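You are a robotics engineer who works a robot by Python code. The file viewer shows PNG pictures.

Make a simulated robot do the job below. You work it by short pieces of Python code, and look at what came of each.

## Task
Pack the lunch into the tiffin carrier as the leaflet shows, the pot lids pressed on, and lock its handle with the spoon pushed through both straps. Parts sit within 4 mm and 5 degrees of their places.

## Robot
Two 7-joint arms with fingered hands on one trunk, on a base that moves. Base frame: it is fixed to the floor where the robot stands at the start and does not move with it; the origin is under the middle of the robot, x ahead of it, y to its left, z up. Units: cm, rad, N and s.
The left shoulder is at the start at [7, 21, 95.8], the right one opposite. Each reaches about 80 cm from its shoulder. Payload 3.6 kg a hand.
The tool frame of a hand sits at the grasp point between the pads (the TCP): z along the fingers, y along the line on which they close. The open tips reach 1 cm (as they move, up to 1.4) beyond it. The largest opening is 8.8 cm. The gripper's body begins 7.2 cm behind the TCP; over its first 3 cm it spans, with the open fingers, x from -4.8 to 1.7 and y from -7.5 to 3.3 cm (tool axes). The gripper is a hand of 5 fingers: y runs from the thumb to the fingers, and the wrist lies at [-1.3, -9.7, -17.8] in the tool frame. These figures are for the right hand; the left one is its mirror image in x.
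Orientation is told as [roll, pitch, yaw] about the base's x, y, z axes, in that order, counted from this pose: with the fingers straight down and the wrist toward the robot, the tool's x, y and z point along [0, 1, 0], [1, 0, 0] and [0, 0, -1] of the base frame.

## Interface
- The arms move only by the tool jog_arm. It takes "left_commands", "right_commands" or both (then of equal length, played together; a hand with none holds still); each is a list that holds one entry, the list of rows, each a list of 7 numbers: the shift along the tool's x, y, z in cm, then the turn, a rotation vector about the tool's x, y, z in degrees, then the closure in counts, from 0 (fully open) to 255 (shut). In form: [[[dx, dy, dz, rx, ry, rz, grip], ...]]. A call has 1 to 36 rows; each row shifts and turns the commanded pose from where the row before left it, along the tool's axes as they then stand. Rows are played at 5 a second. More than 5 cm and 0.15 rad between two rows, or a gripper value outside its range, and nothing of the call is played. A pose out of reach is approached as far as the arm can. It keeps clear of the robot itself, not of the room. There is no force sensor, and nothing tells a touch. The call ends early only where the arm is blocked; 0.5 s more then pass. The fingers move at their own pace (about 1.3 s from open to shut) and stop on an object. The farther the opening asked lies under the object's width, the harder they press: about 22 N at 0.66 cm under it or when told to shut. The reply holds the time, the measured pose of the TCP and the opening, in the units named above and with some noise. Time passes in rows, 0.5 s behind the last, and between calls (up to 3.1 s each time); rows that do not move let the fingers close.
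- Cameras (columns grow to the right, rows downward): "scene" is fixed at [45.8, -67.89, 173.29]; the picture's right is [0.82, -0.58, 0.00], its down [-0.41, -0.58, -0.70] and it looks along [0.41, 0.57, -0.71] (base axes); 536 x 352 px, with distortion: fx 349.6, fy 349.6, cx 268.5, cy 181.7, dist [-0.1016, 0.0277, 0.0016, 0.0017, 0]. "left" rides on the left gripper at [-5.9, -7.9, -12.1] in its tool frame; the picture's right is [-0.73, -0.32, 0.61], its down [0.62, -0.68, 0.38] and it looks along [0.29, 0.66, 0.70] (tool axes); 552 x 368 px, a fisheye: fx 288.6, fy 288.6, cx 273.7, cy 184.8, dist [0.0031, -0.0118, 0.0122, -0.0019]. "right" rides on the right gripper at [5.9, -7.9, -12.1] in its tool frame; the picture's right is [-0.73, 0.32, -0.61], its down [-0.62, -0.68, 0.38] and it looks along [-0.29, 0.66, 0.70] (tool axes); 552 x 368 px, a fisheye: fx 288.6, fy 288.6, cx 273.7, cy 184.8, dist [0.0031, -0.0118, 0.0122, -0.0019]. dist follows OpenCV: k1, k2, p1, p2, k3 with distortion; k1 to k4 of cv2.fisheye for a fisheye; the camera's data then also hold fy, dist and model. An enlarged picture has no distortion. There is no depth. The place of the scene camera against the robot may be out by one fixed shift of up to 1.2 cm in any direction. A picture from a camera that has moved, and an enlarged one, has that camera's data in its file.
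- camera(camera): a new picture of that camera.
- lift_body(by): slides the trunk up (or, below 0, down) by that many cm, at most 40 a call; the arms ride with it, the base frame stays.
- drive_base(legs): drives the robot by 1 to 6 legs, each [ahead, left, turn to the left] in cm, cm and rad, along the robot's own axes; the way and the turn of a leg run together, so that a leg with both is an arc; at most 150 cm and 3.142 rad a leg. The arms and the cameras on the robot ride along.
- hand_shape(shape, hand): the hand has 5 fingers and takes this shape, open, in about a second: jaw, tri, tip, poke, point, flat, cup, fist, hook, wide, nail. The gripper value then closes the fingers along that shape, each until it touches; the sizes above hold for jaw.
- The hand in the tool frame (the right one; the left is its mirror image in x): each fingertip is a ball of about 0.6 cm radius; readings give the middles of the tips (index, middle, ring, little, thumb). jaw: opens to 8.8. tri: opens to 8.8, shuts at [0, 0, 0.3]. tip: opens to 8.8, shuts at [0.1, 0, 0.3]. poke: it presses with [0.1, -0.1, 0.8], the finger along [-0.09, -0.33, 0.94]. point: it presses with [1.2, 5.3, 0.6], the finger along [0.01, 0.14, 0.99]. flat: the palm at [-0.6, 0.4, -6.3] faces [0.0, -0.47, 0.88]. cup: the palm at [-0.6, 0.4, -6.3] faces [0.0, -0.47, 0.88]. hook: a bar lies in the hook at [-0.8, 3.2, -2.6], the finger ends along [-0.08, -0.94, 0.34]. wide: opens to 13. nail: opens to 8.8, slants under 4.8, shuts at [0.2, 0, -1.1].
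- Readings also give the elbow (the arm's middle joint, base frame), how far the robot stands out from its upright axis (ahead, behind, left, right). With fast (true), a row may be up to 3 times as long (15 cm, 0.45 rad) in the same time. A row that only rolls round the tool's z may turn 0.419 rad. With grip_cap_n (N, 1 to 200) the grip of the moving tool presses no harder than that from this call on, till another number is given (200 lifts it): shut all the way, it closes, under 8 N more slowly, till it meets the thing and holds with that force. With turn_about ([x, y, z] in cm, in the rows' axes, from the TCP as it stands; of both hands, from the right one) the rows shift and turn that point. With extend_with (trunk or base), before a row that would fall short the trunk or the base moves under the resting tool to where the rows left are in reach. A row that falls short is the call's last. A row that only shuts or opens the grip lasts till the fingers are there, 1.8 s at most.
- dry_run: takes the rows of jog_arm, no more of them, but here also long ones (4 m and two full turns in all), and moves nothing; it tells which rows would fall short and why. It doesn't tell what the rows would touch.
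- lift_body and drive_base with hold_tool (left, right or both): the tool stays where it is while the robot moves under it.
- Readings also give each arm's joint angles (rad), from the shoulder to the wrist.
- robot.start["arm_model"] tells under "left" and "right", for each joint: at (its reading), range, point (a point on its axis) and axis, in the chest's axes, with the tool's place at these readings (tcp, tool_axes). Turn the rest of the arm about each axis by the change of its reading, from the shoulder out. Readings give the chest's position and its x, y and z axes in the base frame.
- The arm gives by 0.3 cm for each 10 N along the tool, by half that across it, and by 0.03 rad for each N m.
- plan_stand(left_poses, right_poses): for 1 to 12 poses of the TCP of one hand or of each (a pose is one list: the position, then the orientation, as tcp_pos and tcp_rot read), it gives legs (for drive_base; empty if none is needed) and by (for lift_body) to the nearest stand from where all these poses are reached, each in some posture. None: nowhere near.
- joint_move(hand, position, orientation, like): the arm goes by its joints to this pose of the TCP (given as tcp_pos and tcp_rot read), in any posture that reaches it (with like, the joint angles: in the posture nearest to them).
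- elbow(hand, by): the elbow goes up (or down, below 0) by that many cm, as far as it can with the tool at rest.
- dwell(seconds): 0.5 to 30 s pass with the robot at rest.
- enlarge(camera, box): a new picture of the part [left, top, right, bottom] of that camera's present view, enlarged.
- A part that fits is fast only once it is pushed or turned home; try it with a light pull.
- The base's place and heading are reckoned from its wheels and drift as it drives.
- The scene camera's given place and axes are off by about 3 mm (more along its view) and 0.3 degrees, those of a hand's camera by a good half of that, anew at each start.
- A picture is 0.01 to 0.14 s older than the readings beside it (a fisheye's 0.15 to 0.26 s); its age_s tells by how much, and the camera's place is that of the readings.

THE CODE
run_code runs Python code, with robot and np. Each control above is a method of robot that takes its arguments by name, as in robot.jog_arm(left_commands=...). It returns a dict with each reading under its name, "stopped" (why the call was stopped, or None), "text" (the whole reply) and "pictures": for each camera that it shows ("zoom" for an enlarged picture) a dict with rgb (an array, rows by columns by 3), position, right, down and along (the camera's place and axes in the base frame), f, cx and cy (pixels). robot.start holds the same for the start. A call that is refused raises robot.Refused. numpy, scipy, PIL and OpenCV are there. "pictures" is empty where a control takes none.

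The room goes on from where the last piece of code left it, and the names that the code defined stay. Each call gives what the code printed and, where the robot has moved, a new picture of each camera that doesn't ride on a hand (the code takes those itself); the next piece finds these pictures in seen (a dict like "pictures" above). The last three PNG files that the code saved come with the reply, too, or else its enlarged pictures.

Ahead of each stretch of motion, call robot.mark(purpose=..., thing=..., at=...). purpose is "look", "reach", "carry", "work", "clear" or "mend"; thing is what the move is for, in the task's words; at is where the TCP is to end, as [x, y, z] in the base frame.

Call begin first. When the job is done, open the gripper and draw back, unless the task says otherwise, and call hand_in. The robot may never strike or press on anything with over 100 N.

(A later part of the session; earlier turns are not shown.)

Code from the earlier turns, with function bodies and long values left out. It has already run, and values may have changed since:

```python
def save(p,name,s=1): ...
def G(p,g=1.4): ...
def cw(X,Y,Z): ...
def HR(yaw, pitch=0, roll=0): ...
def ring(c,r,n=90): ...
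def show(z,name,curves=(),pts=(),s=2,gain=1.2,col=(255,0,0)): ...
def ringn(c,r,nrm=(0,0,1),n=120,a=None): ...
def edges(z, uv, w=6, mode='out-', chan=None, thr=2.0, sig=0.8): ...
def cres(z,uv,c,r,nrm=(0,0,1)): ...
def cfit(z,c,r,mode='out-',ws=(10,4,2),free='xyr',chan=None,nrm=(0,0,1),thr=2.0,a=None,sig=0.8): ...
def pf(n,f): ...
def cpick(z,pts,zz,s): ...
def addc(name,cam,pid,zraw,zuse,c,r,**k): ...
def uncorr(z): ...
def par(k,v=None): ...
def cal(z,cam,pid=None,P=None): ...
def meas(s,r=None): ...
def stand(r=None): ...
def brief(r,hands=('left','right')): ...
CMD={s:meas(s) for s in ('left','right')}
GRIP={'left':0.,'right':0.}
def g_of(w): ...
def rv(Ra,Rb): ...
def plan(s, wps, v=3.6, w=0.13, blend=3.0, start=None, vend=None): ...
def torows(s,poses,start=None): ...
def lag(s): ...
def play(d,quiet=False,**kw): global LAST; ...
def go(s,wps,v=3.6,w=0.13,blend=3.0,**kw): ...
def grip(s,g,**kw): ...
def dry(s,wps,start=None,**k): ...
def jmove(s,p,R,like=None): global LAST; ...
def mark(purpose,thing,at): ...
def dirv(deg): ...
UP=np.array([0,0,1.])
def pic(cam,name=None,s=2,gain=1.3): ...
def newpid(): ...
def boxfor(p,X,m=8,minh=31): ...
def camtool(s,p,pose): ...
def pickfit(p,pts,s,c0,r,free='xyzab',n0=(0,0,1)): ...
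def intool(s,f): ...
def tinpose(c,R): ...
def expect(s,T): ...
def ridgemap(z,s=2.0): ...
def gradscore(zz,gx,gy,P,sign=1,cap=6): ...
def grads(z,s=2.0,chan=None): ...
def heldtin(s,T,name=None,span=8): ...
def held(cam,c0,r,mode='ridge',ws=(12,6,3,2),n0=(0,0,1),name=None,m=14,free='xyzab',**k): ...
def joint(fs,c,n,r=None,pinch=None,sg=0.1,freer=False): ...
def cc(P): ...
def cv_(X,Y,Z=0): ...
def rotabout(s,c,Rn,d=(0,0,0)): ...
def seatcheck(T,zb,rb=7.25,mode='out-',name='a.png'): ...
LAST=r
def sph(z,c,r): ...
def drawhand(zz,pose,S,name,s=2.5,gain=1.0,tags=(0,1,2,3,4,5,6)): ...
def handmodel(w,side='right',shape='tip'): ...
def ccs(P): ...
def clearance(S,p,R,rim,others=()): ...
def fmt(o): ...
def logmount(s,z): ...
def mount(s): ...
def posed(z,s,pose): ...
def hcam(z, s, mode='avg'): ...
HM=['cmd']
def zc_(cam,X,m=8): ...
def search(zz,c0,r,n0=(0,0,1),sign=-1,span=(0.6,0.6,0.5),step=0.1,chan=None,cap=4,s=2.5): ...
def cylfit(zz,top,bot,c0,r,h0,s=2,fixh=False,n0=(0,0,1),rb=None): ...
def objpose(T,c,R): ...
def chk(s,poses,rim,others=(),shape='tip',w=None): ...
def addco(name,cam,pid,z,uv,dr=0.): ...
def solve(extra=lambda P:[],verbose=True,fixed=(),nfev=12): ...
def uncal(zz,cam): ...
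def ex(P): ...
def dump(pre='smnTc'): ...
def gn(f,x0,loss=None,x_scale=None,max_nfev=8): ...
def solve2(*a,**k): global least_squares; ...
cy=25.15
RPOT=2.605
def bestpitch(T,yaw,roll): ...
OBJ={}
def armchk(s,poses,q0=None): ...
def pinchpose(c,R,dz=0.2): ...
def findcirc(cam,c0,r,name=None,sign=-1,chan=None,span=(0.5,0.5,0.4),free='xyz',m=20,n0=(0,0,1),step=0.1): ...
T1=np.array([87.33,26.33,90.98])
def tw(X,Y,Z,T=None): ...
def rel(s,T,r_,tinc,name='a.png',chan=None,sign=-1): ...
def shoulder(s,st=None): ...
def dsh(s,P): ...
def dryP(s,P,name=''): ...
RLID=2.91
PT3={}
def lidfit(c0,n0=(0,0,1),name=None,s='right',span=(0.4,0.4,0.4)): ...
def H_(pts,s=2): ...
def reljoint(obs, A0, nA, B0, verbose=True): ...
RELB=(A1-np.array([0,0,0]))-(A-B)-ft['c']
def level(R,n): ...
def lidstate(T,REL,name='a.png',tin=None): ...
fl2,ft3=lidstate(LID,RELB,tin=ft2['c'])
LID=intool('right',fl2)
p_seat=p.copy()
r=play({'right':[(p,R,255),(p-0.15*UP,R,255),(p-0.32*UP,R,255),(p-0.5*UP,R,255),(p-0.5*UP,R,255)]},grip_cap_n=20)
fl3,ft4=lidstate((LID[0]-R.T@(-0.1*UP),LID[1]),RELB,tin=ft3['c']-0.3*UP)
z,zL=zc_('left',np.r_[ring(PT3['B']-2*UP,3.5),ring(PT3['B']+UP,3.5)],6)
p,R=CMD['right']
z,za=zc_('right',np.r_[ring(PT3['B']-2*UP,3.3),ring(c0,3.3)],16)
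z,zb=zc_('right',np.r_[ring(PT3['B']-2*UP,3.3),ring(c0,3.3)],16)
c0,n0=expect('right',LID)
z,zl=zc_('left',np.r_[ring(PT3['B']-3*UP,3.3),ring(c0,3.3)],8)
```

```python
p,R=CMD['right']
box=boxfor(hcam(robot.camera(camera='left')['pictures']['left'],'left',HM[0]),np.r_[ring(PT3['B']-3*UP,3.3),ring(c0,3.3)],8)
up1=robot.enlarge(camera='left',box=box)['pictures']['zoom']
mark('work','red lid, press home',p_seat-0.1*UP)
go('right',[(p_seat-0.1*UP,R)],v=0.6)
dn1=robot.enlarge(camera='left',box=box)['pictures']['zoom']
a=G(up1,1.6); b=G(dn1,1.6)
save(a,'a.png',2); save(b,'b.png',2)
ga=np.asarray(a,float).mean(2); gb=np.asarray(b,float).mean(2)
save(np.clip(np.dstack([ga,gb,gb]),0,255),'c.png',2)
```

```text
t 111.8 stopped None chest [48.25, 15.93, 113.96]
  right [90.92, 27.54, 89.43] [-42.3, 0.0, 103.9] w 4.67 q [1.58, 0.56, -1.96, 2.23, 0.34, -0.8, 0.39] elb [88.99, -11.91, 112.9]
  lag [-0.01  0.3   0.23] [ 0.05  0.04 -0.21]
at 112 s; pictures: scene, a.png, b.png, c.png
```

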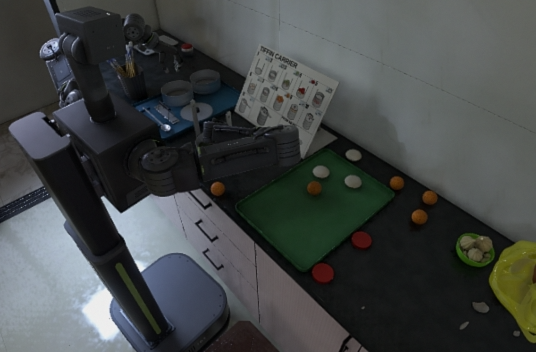

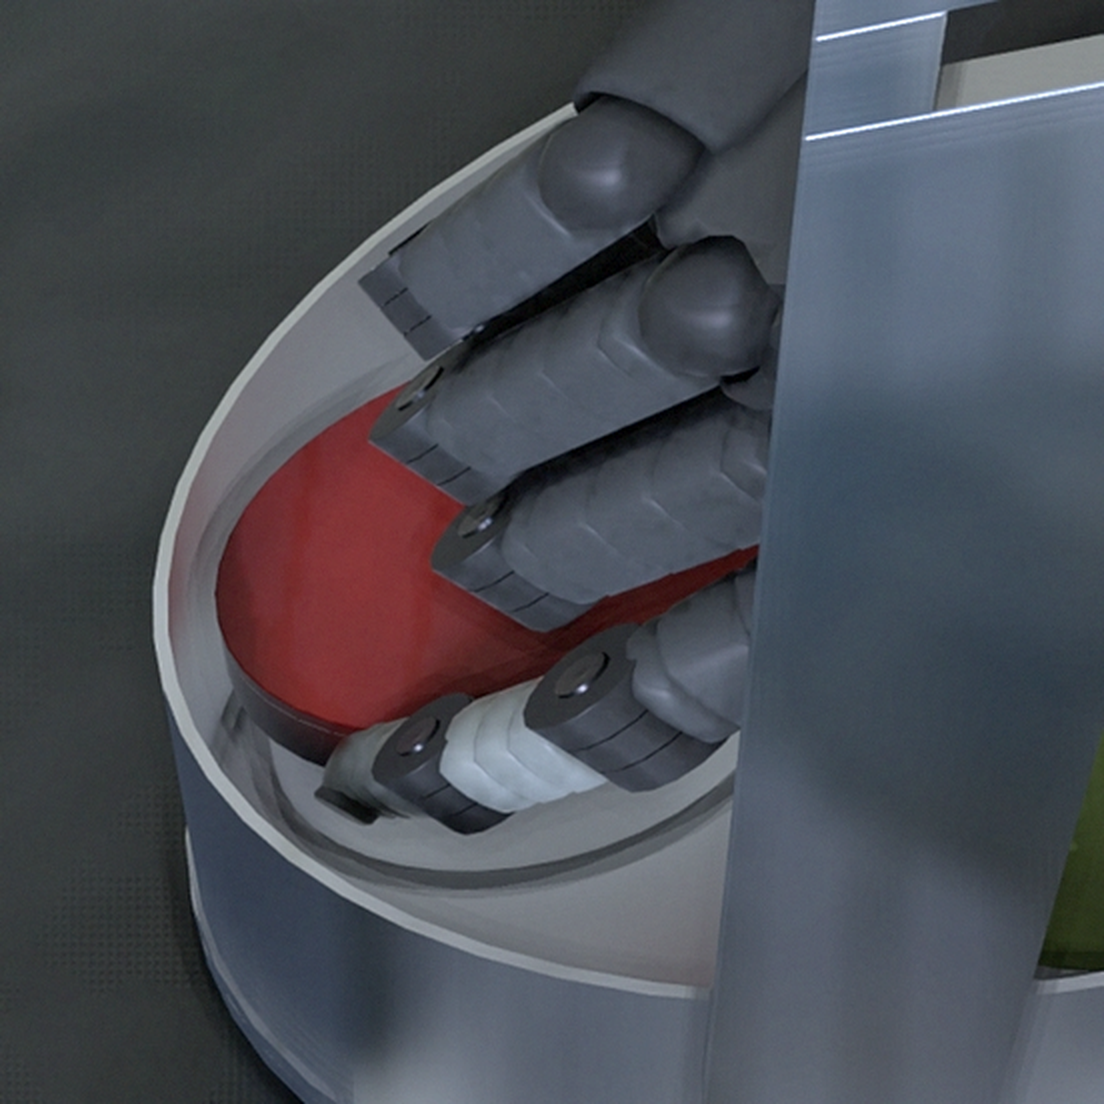

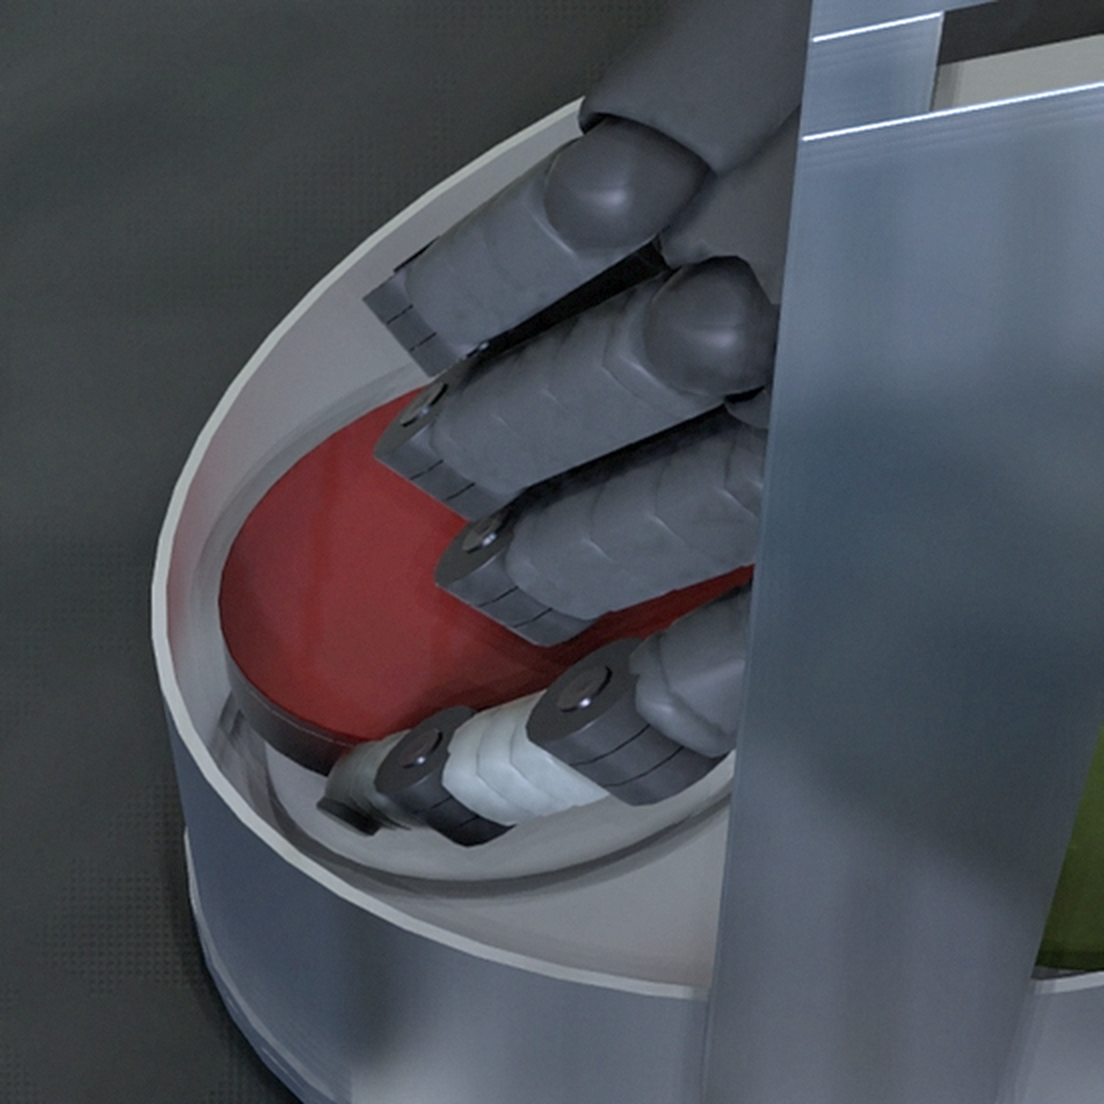

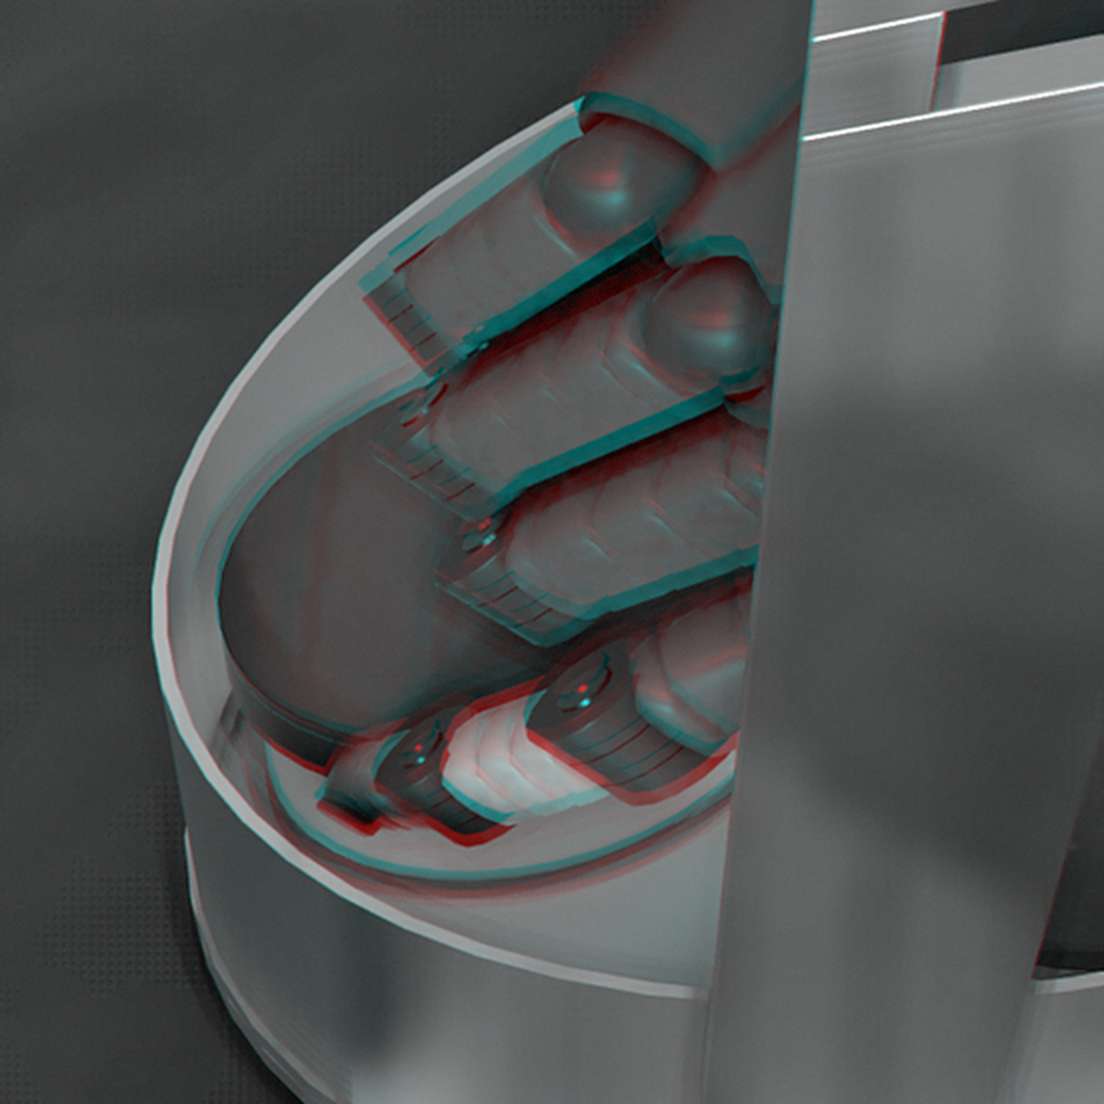

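```python
p,R=CMD['right']
RA=HR(cy+25,0,-8); RC=HR(cy-20,0,28)
Rk=HR(6,0,-8)
L2=OBJ['lid2']; pk=pinchpose(L2-0.31*UP,Rk,0.28)
wps=[(p+2.5*UP,R,None,2.0),(np.r_[p[:2],99.]+cv_(0.3,1.0),R),(cw(7,7,110),HR(cy+55,0,22)),(np.array([105,-8,104.]),HR(25,0,0),g_of(7.0)),(pk+[0,3,12],Rk),(pk+6*UP,Rk)]
g0=GRIP['right']; GRIP['right']=g_of(6.4)
P=plan('right',wps,blend=[2,4,6,8,3]); GRIP['right']=g0
print(len(P)); dryP('right',P); dsh('right',P)
chk('right',P[:14],T1[2],w=6.4)
for q in P[:14]: print(cc(q[0]), fmt(clearance(handmodel(6.4),q[0],q[1],T1[2])))
```

```text
27
dry  every row is in reach
wrist-shoulder 30.7..49.5
clear: strap 0.17(2) wall 0.67(0) floor 5.05
[ 0.61  3.83 90.3 ] strap 0.78(4) wall 0.67(0)
[ 0.65  3.96 92.64] strap 0.66(4) wall 1.29(0)
[ 0.79  4.42 96.  ] strap 0.19(4) wall 4.28(0)
[ 1.41  4.94 99.41] strap 1.17(2) wall 7.59(2)
[  2.75   5.48 102.33] strap 0.17(2) wall 10.48(2)
[  4.17   5.99 104.88] strap 1.27(2) wall 13.12(2)
[  5.75   6.42 107.23] strap 3.15(2) wall 15.54(0)
[  8.05   6.53 108.7 ] strap 4.86(2) wall 17.20(0)
[ 11.15   6.26 109.1 ] strap 6.89(2) wall 18.08(0)
[ 14.58   5.7  108.56] strap 8.29(0) wall 18.52(0)
[ 17.98   5.11 107.91] strap 10.01(0) wall 19.40(0)
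[ 21.38   4.53 107.26] strap 12.53(0) wall 20.83(0)
[ 24.79   3.94 106.61] strap 15.55(0) wall 22.75(0)
[ 28.19   3.36 105.96] strap 18.76(3) wall 25.07(0)
at 112 s; pictures: scene
```

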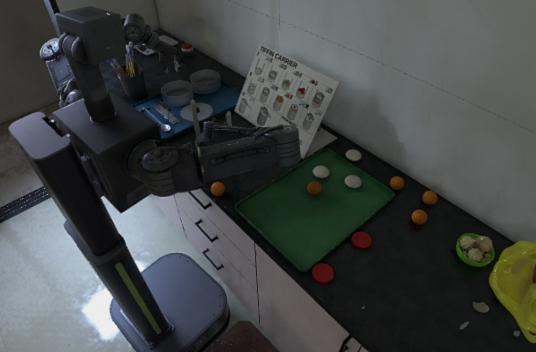

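```python
wps=[(p+2.5*UP,R,None,2.0),(np.r_[p[:2],109.5]+cv_(-0.5,-0.6),R),(cw(12,4,111),HR(cy+45,0,18)),(np.array([105,-8,105.]),HR(25,0,0),g_of(7.0)),(pk+[0,3,12],Rk),(pk+6*UP,Rk)]
g0=GRIP['right']; GRIP['right']=g_of(6.4)
P=plan('right',wps,blend=[2,4,6,8,3]); GRIP['right']=g0
print(len(P)); dryP('right',P); dsh('right',P)
for q in P[:13]: print(cc(q[0]), fmt(clearance(handmodel(6.4),q[0],q[1],T1[2])))
```

```text
29
dry  every row is in reach
wrist-shoulder 29.7..49.5
[ 0.61  3.83 90.34] strap 0.78(4) wall 0.67(0)
[ 0.58  3.79 92.77] strap 0.83(4) wall 1.45(0)
[ 0.48  3.67 96.26] strap 1.04(4) wall 4.63(0)
[ 0.38  3.55 99.84] strap 2.07(2) wall 8.15(0)
[  0.28   3.43 103.42] strap 2.18(2) wall 11.70(0)
[  0.28   3.32 107.01] strap 3.06(2) wall 15.27(0)
[  1.84   3.34 109.63] strap 3.54(2) wall 17.78(2)
[  3.96   3.48 109.99] strap 3.36(2) wall 18.08(2)
[  6.08   3.62 110.25] strap 3.93(2) wall 18.49(2)
[  8.2    3.75 110.52] strap 5.16(2) wall 18.81(0)
[ 10.55   3.84 110.66] strap 6.42(0) wall 19.12(0)
[ 13.5    3.77 110.46] strap 7.18(0) wall 19.52(0)
[ 16.97   3.54 109.87] strap 9.15(0) wall 20.22(0)
at 112 s; pictures: scene
```

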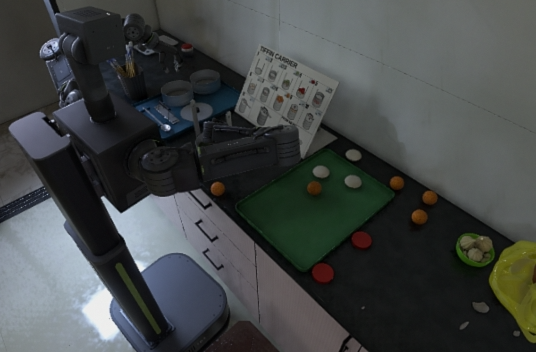

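```python
mark('clear','red lid on the back pot',np.r_[p[:2],109.5])
grip('right',g_of(6.4),grip_cap_n=12)
P=plan('right',wps,blend=[2,4,6,8,3])
mark('reach','second red lid',pk)
play({'right':P})
f2=lidfit(L2,name='a.png',span=(0.6,0.6,0.4))
z,zl=zc_('left',ring(T1-1.5*UP,7.2),4); show(zl,'b.png',[ring(PT3[k]+(0.3*UP if k=='B' else 0),RLID if k=='B' else RPOT) for k in 'ABC'],gain=1.5,col=(255,255,0))
```

```text
t 113.2 stopped None chest [48.42, 15.92, 113.96]
  right [90.88, 27.47, 89.11] [-42.0, 0.0, 104.0] w 6.62 q [1.57, 0.56, -1.96, 2.23, 0.34, -0.79, 0.39] elb [89.04, -11.7, 112.96]
  lag [-0.05  0.23 -0.09] [-0.02  0.31 -0.16]
t 120.3 stopped None chest [48.27, 15.71, 113.39]
  right [101.87, -34.92, 91.97] [8.2, 0.0, 6.1] w 6.97 q [2.1, 1.74, -2.11, 1.41, 1.78, -0.94, -0.26] elb [64.12, -33.93, 110.64]
  lag [ 0.04 -0.08 -0.27] [0.19 0.02 0.07]
lid top c [102.073, -34.453, 86.176] r 2.910 n [-0.0, 0.004] 99 0.16
lid cyl h=1.13 c [102.084, -34.456, 86.15] r 2.910 n [-0.003, 0.009] 139 0.88
at 120 s; pictures: scene, a.png, b.png
```

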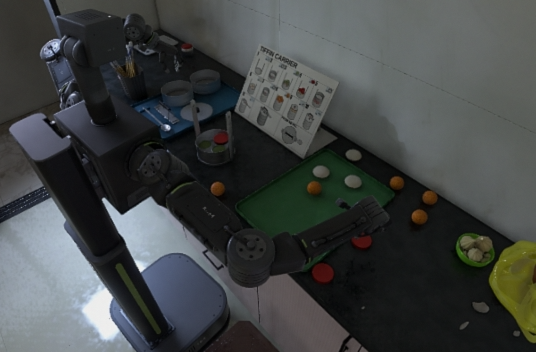

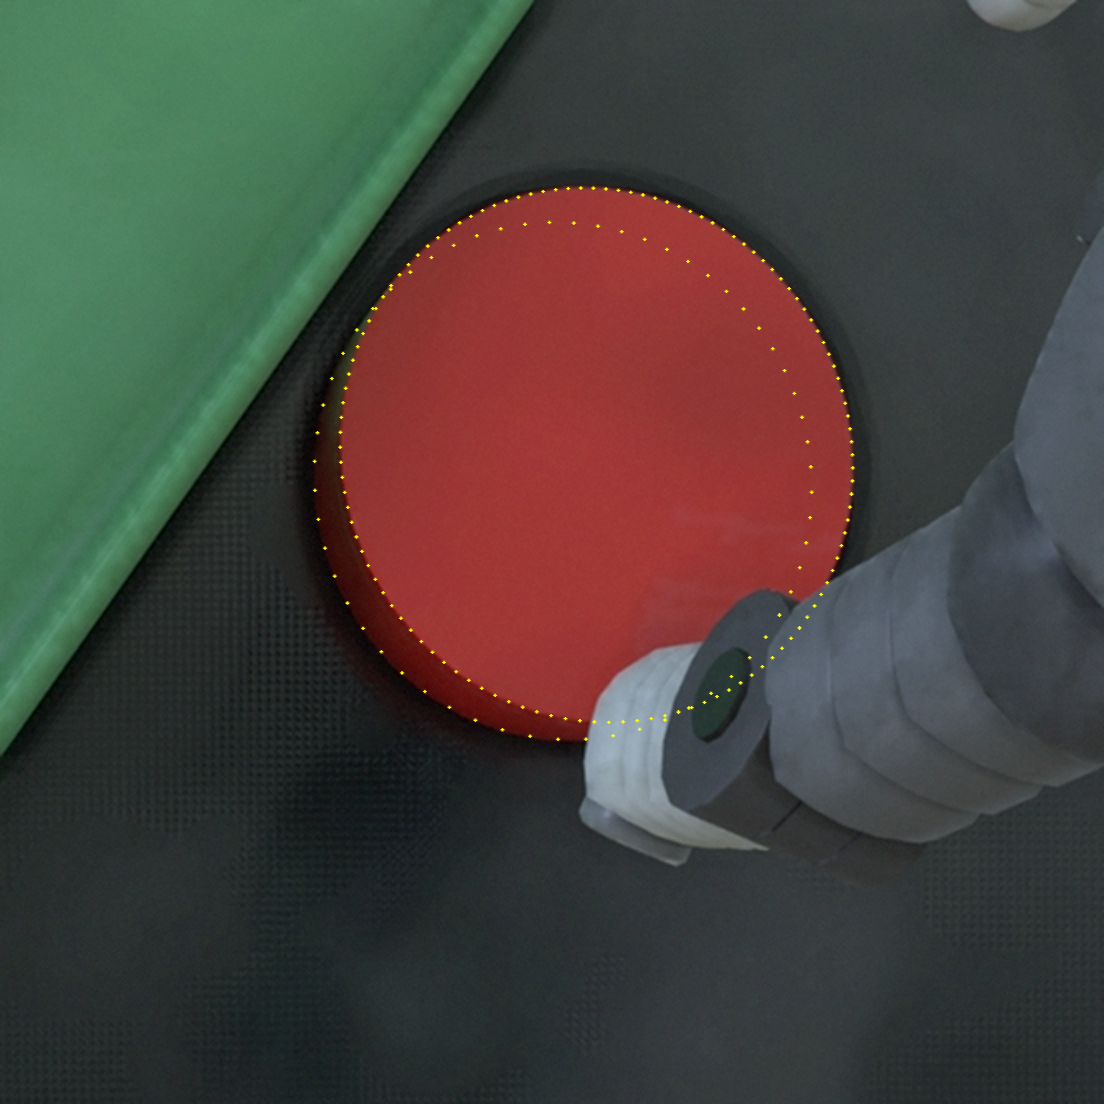

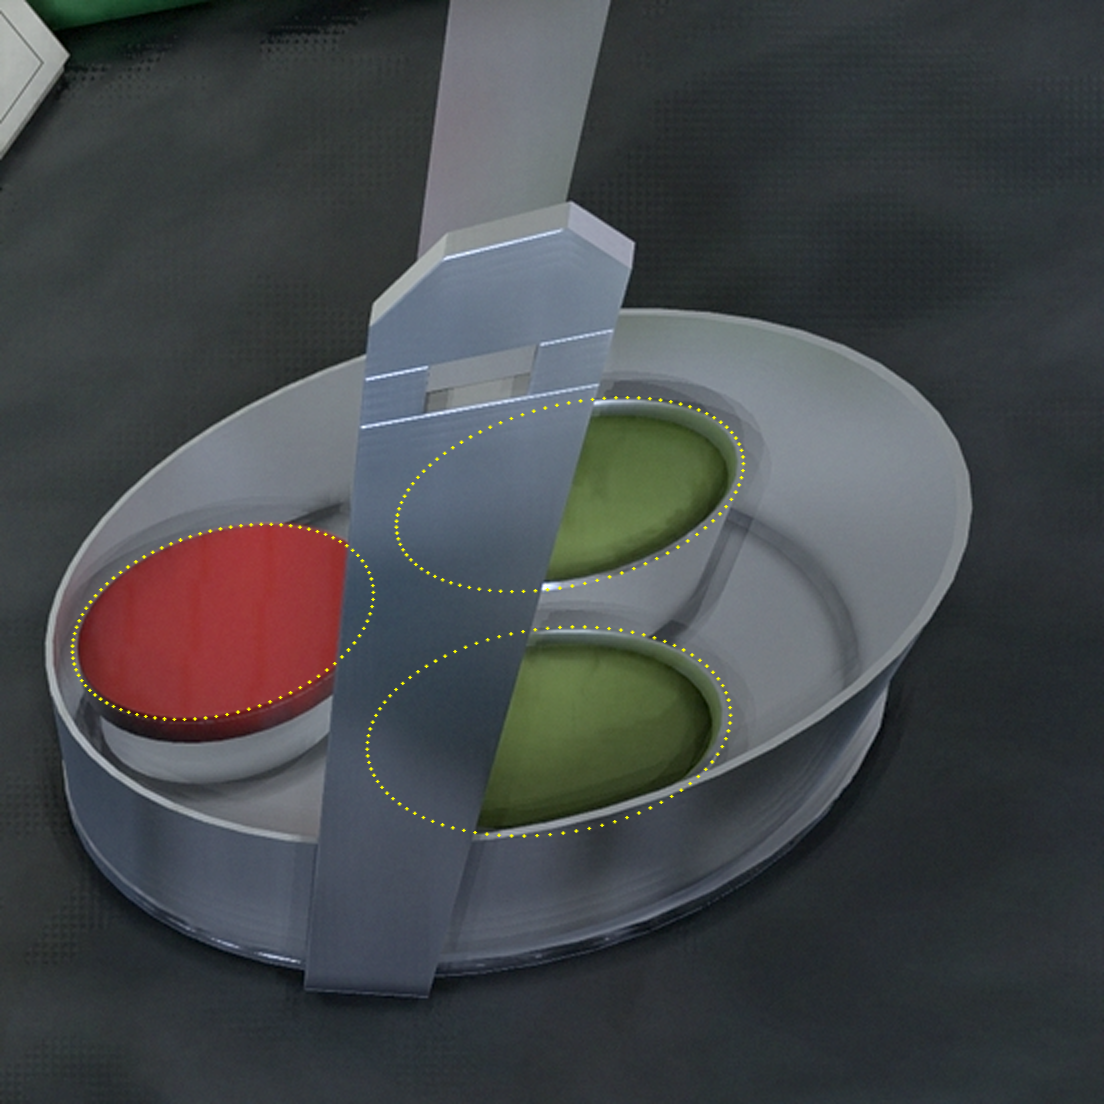

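```python
L2=f2['c']+[0,0,0.03]
pk=pinchpose(L2-0.31*UP,Rk,0.28)
mark('reach','second red lid',pk)
go('right',[(pk+2*UP,Rk),(pk,Rk,None,1.2)],v=2.5,blend=1)
f=lidfit(L2,name='a.png',span=(0.3,0.3,0.3))
print(intool('right',f), LAST['right_fingertips'])
```

```text
t 121.8 stopped None chest [48.26, 15.66, 113.7]
  right [101.96, -34.47, 86.2] [8.2, 0.0, 6.1] w 6.97 q [2.01, 1.68, -2.27, 1.37, 1.94, -0.71, -0.36] elb [64.98, -33.57, 111.43]
  lag [-0.13  0.02  0.05] [0.19 0.02 0.13]
lid top c [102.118, -34.7, 85.769] r 2.910 n [-0.0, 0.005] 68 0.19
lid cyl h=1.12 c [102.128, -34.701, 85.754] r 2.910 n [-0.002, 0.007] 96 0.65
(array([-0.26,  0.02,  0.36]), array([ 0.15, -0.  , -0.99])) [[-0.01, 3.98, 0.43], [-0.74, -0.31, -4.05], [-2.07, -0.58, -4.63], [-3.03, -0.68, -5.22], [0.02, -4.06, 0.36]]
at 122 s; pictures: scene, a.png
```

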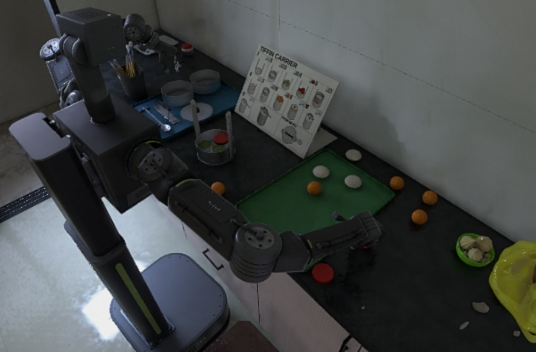

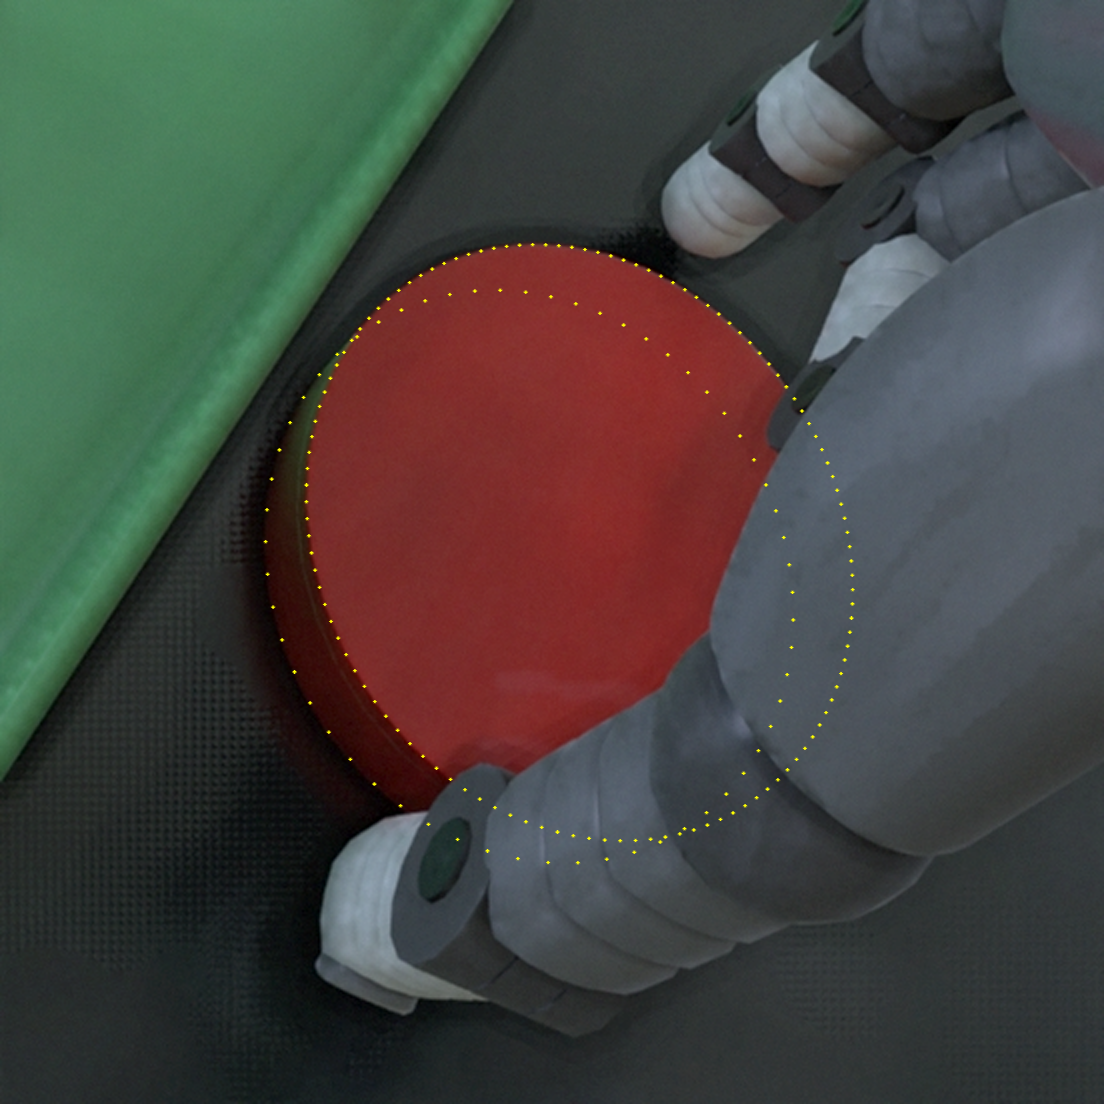

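```python
p,R=CMD['right']
pk=p+R@np.array([-0.22,0.0,0])-0.33*UP
mark('reach','second red lid',pk)
play({'right':[(pk,R,GRIP['right']),(pk,R,GRIP['right']),(pk,R,255)]},grip_cap_n=12)
c0=pk+R@[0,0,0]
f=lidfit(c0,name='a.png',span=(0.3,0.3,0.3))
print(intool('right',f), LAST['right_fingertips'])
```

```text
t 123.2 stopped None chest [48.21, 15.7, 113.7]
  right [101.97, -34.74, 85.92] [8.2, 0.1, 6.1] w 5.72 q [2.0, 1.68, -2.29, 1.36, 1.96, -0.7, -0.38] elb [65.27, -33.48, 111.62]
  lag [-0.14 -0.03  0.13] [0.18 0.13 0.07]
lid top c [102.202, -34.635, 85.896] r 2.910 n [0.001, 0.005] 69 0.19
lid cyl h=1.12 c [102.249, -34.638, 85.821] r 2.910 n [-0.006, 0.005] 95 0.59
(array([ 0.06,  0.15, -0.03]), array([ 0.14, -0.01, -0.99])) [[0.01, 3.45, 0.34], [-0.74, -0.31, -4.05], [-2.07, -0.58, -4.63], [-3.03, -0.68, -5.22], [-0.01, -3.6, 0.15]]
at 123 s; pictures: scene, a.png
```

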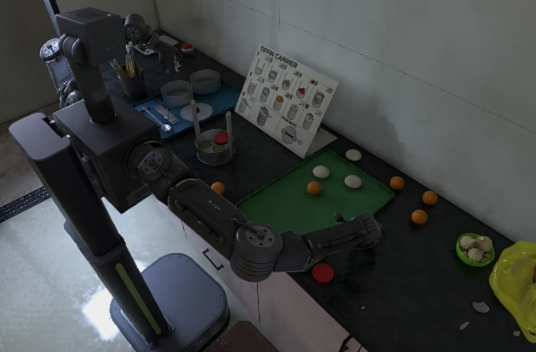

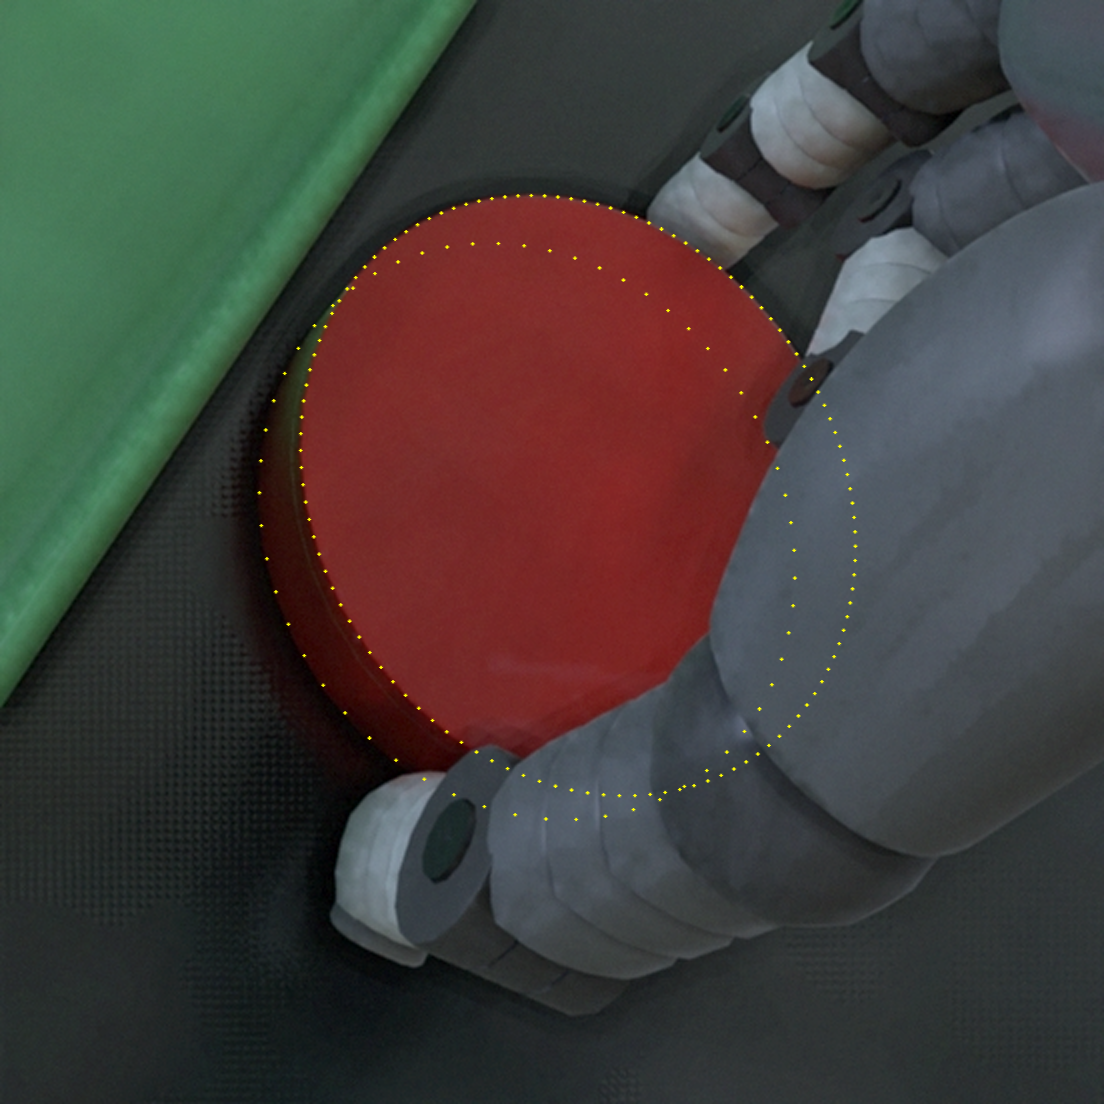

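```python
T=intool('right',f)
mark('carry','second red lid',PT3['A']+0.3*UP)
go('right',[(pk+4*UP,Rk)],v=2.0)
c0,n0=expect('right',T); f=lidfit(c0,n0,name='a.png',span=(0.3,0.3,0.3)); LID=intool('right',f); print(LID,LAST['right_fingertips'])
RA=HR(cy+25,0,-8)
inw=(T1-PT3['A'])*[1,1,0]; inw/=np.linalg.norm(inw)
hov=objpose(LID,PT3['A']+3.3*UP+0.4*inw,RA)
wps=[(np.array([102,-28,100.]),HR(10,0,-8)),(np.array([105,-8,105.]),HR(25,0,-8)),(cw(12,0,111.5),HR(cy+10,0,-8)),(np.r_[hov[:2],111.5]+0.5*inw,RA),(hov+3*UP+0.3*inw,RA),(hov,RA,None,2)]
P=plan('right',wps,blend=[5,8,5,3,2]); print(len(P)); dryP('right',P); dsh('right',P)
for q in P[12:]: print(cc(q[0]), fmt(clearance(handmodel(5.7),q[0],q[1],T1[2])))
```

```text
t 124.5 stopped None chest [48.26, 15.65, 113.69]
  right [101.95, -34.44, 89.7] [8.2, 0.0, 6.1] w 5.01 q [2.02, 1.72, -2.15, 1.41, 1.84, -0.83, -0.28] elb [64.09, -33.7, 111.22]
  lag [-0.16  0.27 -0.09] [0.19 0.02 0.07]
lid top c [102.261, -34.665, 89.847] r 2.910 n [-0.01, 0.035] 40 0.24
lid cyl h=1.12 c [102.244, -34.665, 89.874] r 2.910 n [-0.006, 0.034] 71 0.21
(array([ 0.04,  0.14, -0.08]), array([ 0.17, -0.  , -0.98])) [[-0.04, 2.94, 0.32], [-0.7, -0.28, -4.7], [-2.1, -0.62, -5.13], [-3.09, -0.73, -5.71], [0.06, -3.31, 0.33]]
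28
dry  every row is in reach
wrist-shoulder 31.0..49.1
[ 28.21   0.97 107.52] strap 20.02(0) wall 26.20(0)
[ 24.75   0.76 108.37] strap 16.60(0) wall 24.08(0)
[ 21.3    0.56 109.22] strap 13.30(0) wall 22.34(0)
[ 17.84   0.35 110.07] strap 10.21(0) wall 21.07(0)
[ 14.36   0.13 110.84] strap 7.52(0) wall 20.28(0)
[ 10.84  -0.15 111.32] strap 5.56(0) wall 19.79(0)
[  7.3   -0.49 111.5 ] strap 5.14(0) wall 19.64(0)
[  3.75  -0.85 111.5 ] strap 6.06(2) wall 19.65(2)
[  0.2   -1.22 111.49] strap 7.61(0) wall 19.76(2)
[ -2.44  -1.51 109.57] strap 4.24(0) wall 17.84(2)
[ -2.6   -1.54 106.01] strap 2.57(0) wall 14.31(2)
[ -2.64  -1.57 102.45] strap 2.33(0) wall 10.78(2)
[-2.68 -1.59 98.88] strap 2.29(0) wall 7.30(2)
[-2.74 -1.63 95.56] strap 2.22(0) wall 4.15(2)
[-2.89 -1.72 93.41] strap 2.06(0) wall 2.24(2)
[-2.97 -1.77 92.47] strap 1.97(0) wall 1.55(2)
at 124 s; pictures: scene, a.png
```

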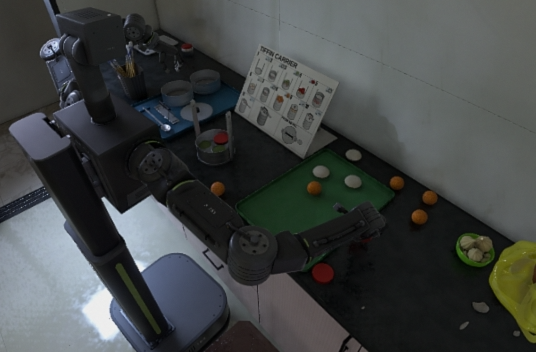

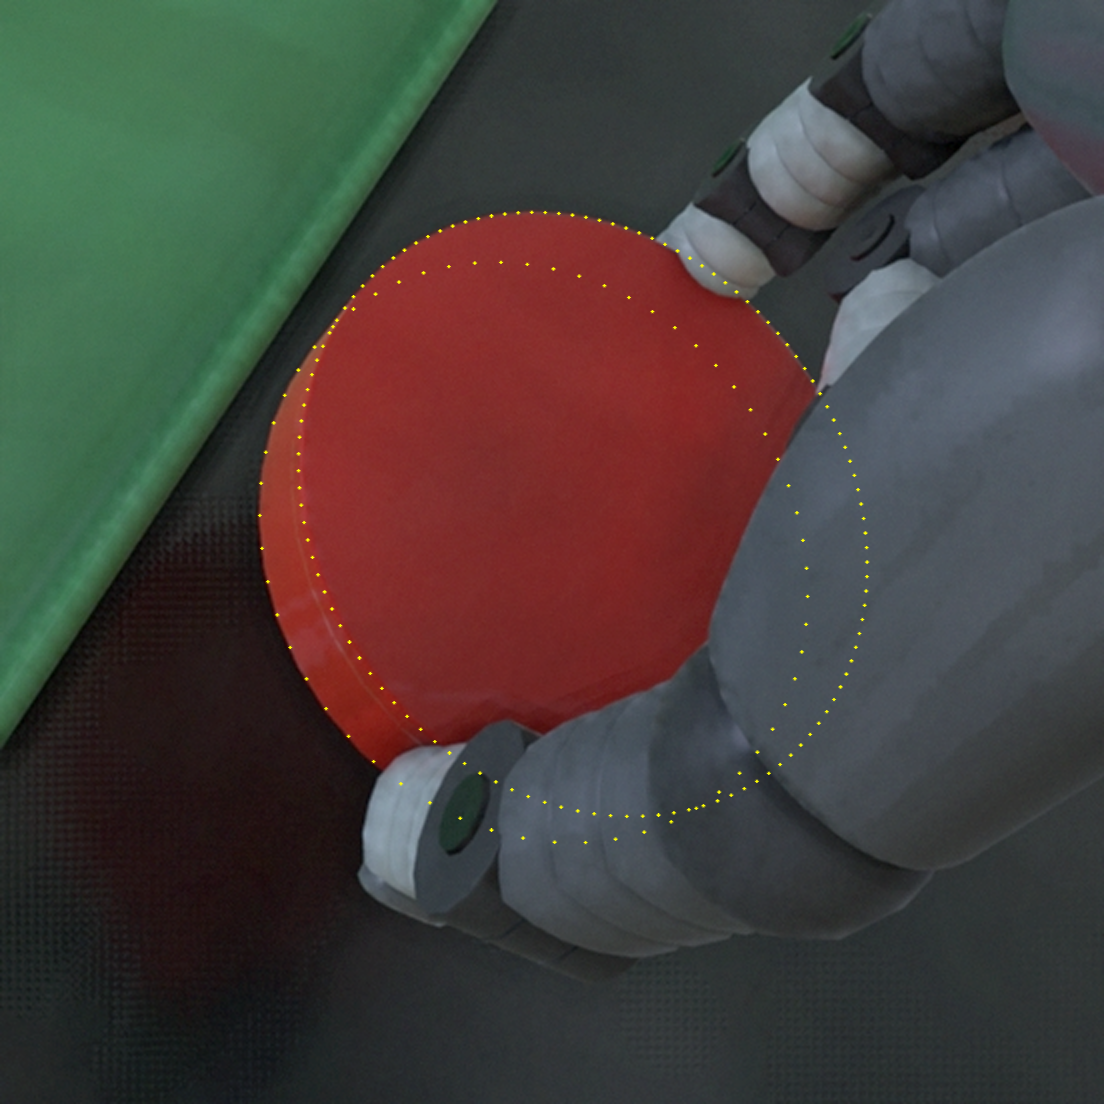

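```python
RA2=level(RA,RA@LID[1])
hov=objpose(LID,PT3['A']+3.3*UP+0.4*inw,RA2)
wps=[(np.array([102,-28,100.]),HR(10,0,-8)),(np.array([105,-8,105.]),HR(25,0,-8)),(cw(12,0,111.5),HR(cy+10,0,-8)),(np.r_[hov[:2],111.5]+0.5*inw,RA2),(hov+3*UP+0.3*inw,RA2),(hov,RA2,None,2)]
P=plan('right',wps,blend=[5,8,5,3,2])
if dryP('right',P):
    play({'right':P})
    c0,n0=expect('right',LID); fl=lidfit(c0,n0,span=(0.3,0.3,0.3)); print(intool('right',fl))
    z,zR=zc_('right',np.r_[ring(PT3['A'],3),ring(c0,3)],12); show(zR,'a.png',[ring(PT3['A'],RPOT)[::2],ringn(fl['c'],RLID,fl['n'])[::2]],gain=1.5,col=(255,255,0))
    z,zL=zc_('left',np.r_[ring(PT3['A'],3.3),ring(c0,3.3)],6); show(zL,'b.png',[ring(PT3['A'],RPOT)[::2],ringn(fl['c'],RLID,fl['n'])[::2]],gain=1.5,col=(255,255,0))
```

```text
dry  every row is in reach
t 131.5 stopped None chest [48.31, 15.97, 113.47]
  right [84.09, 28.01, 92.52] [10.0, 0.3, 50.2] w 4.86 q [1.78, 0.47, -1.9, 2.26, 0.93, -0.91, 1.46] elb [89.13, -8.94, 118.66]
  lag [-0.25 -0.09  0.05] [-0.07  0.11  0.1 ]
(array([ 2.19, -3.16, -6.89]), array([ 0.69,  0.22, -0.69]))
at 131 s; pictures: scene, a.png, b.png
```

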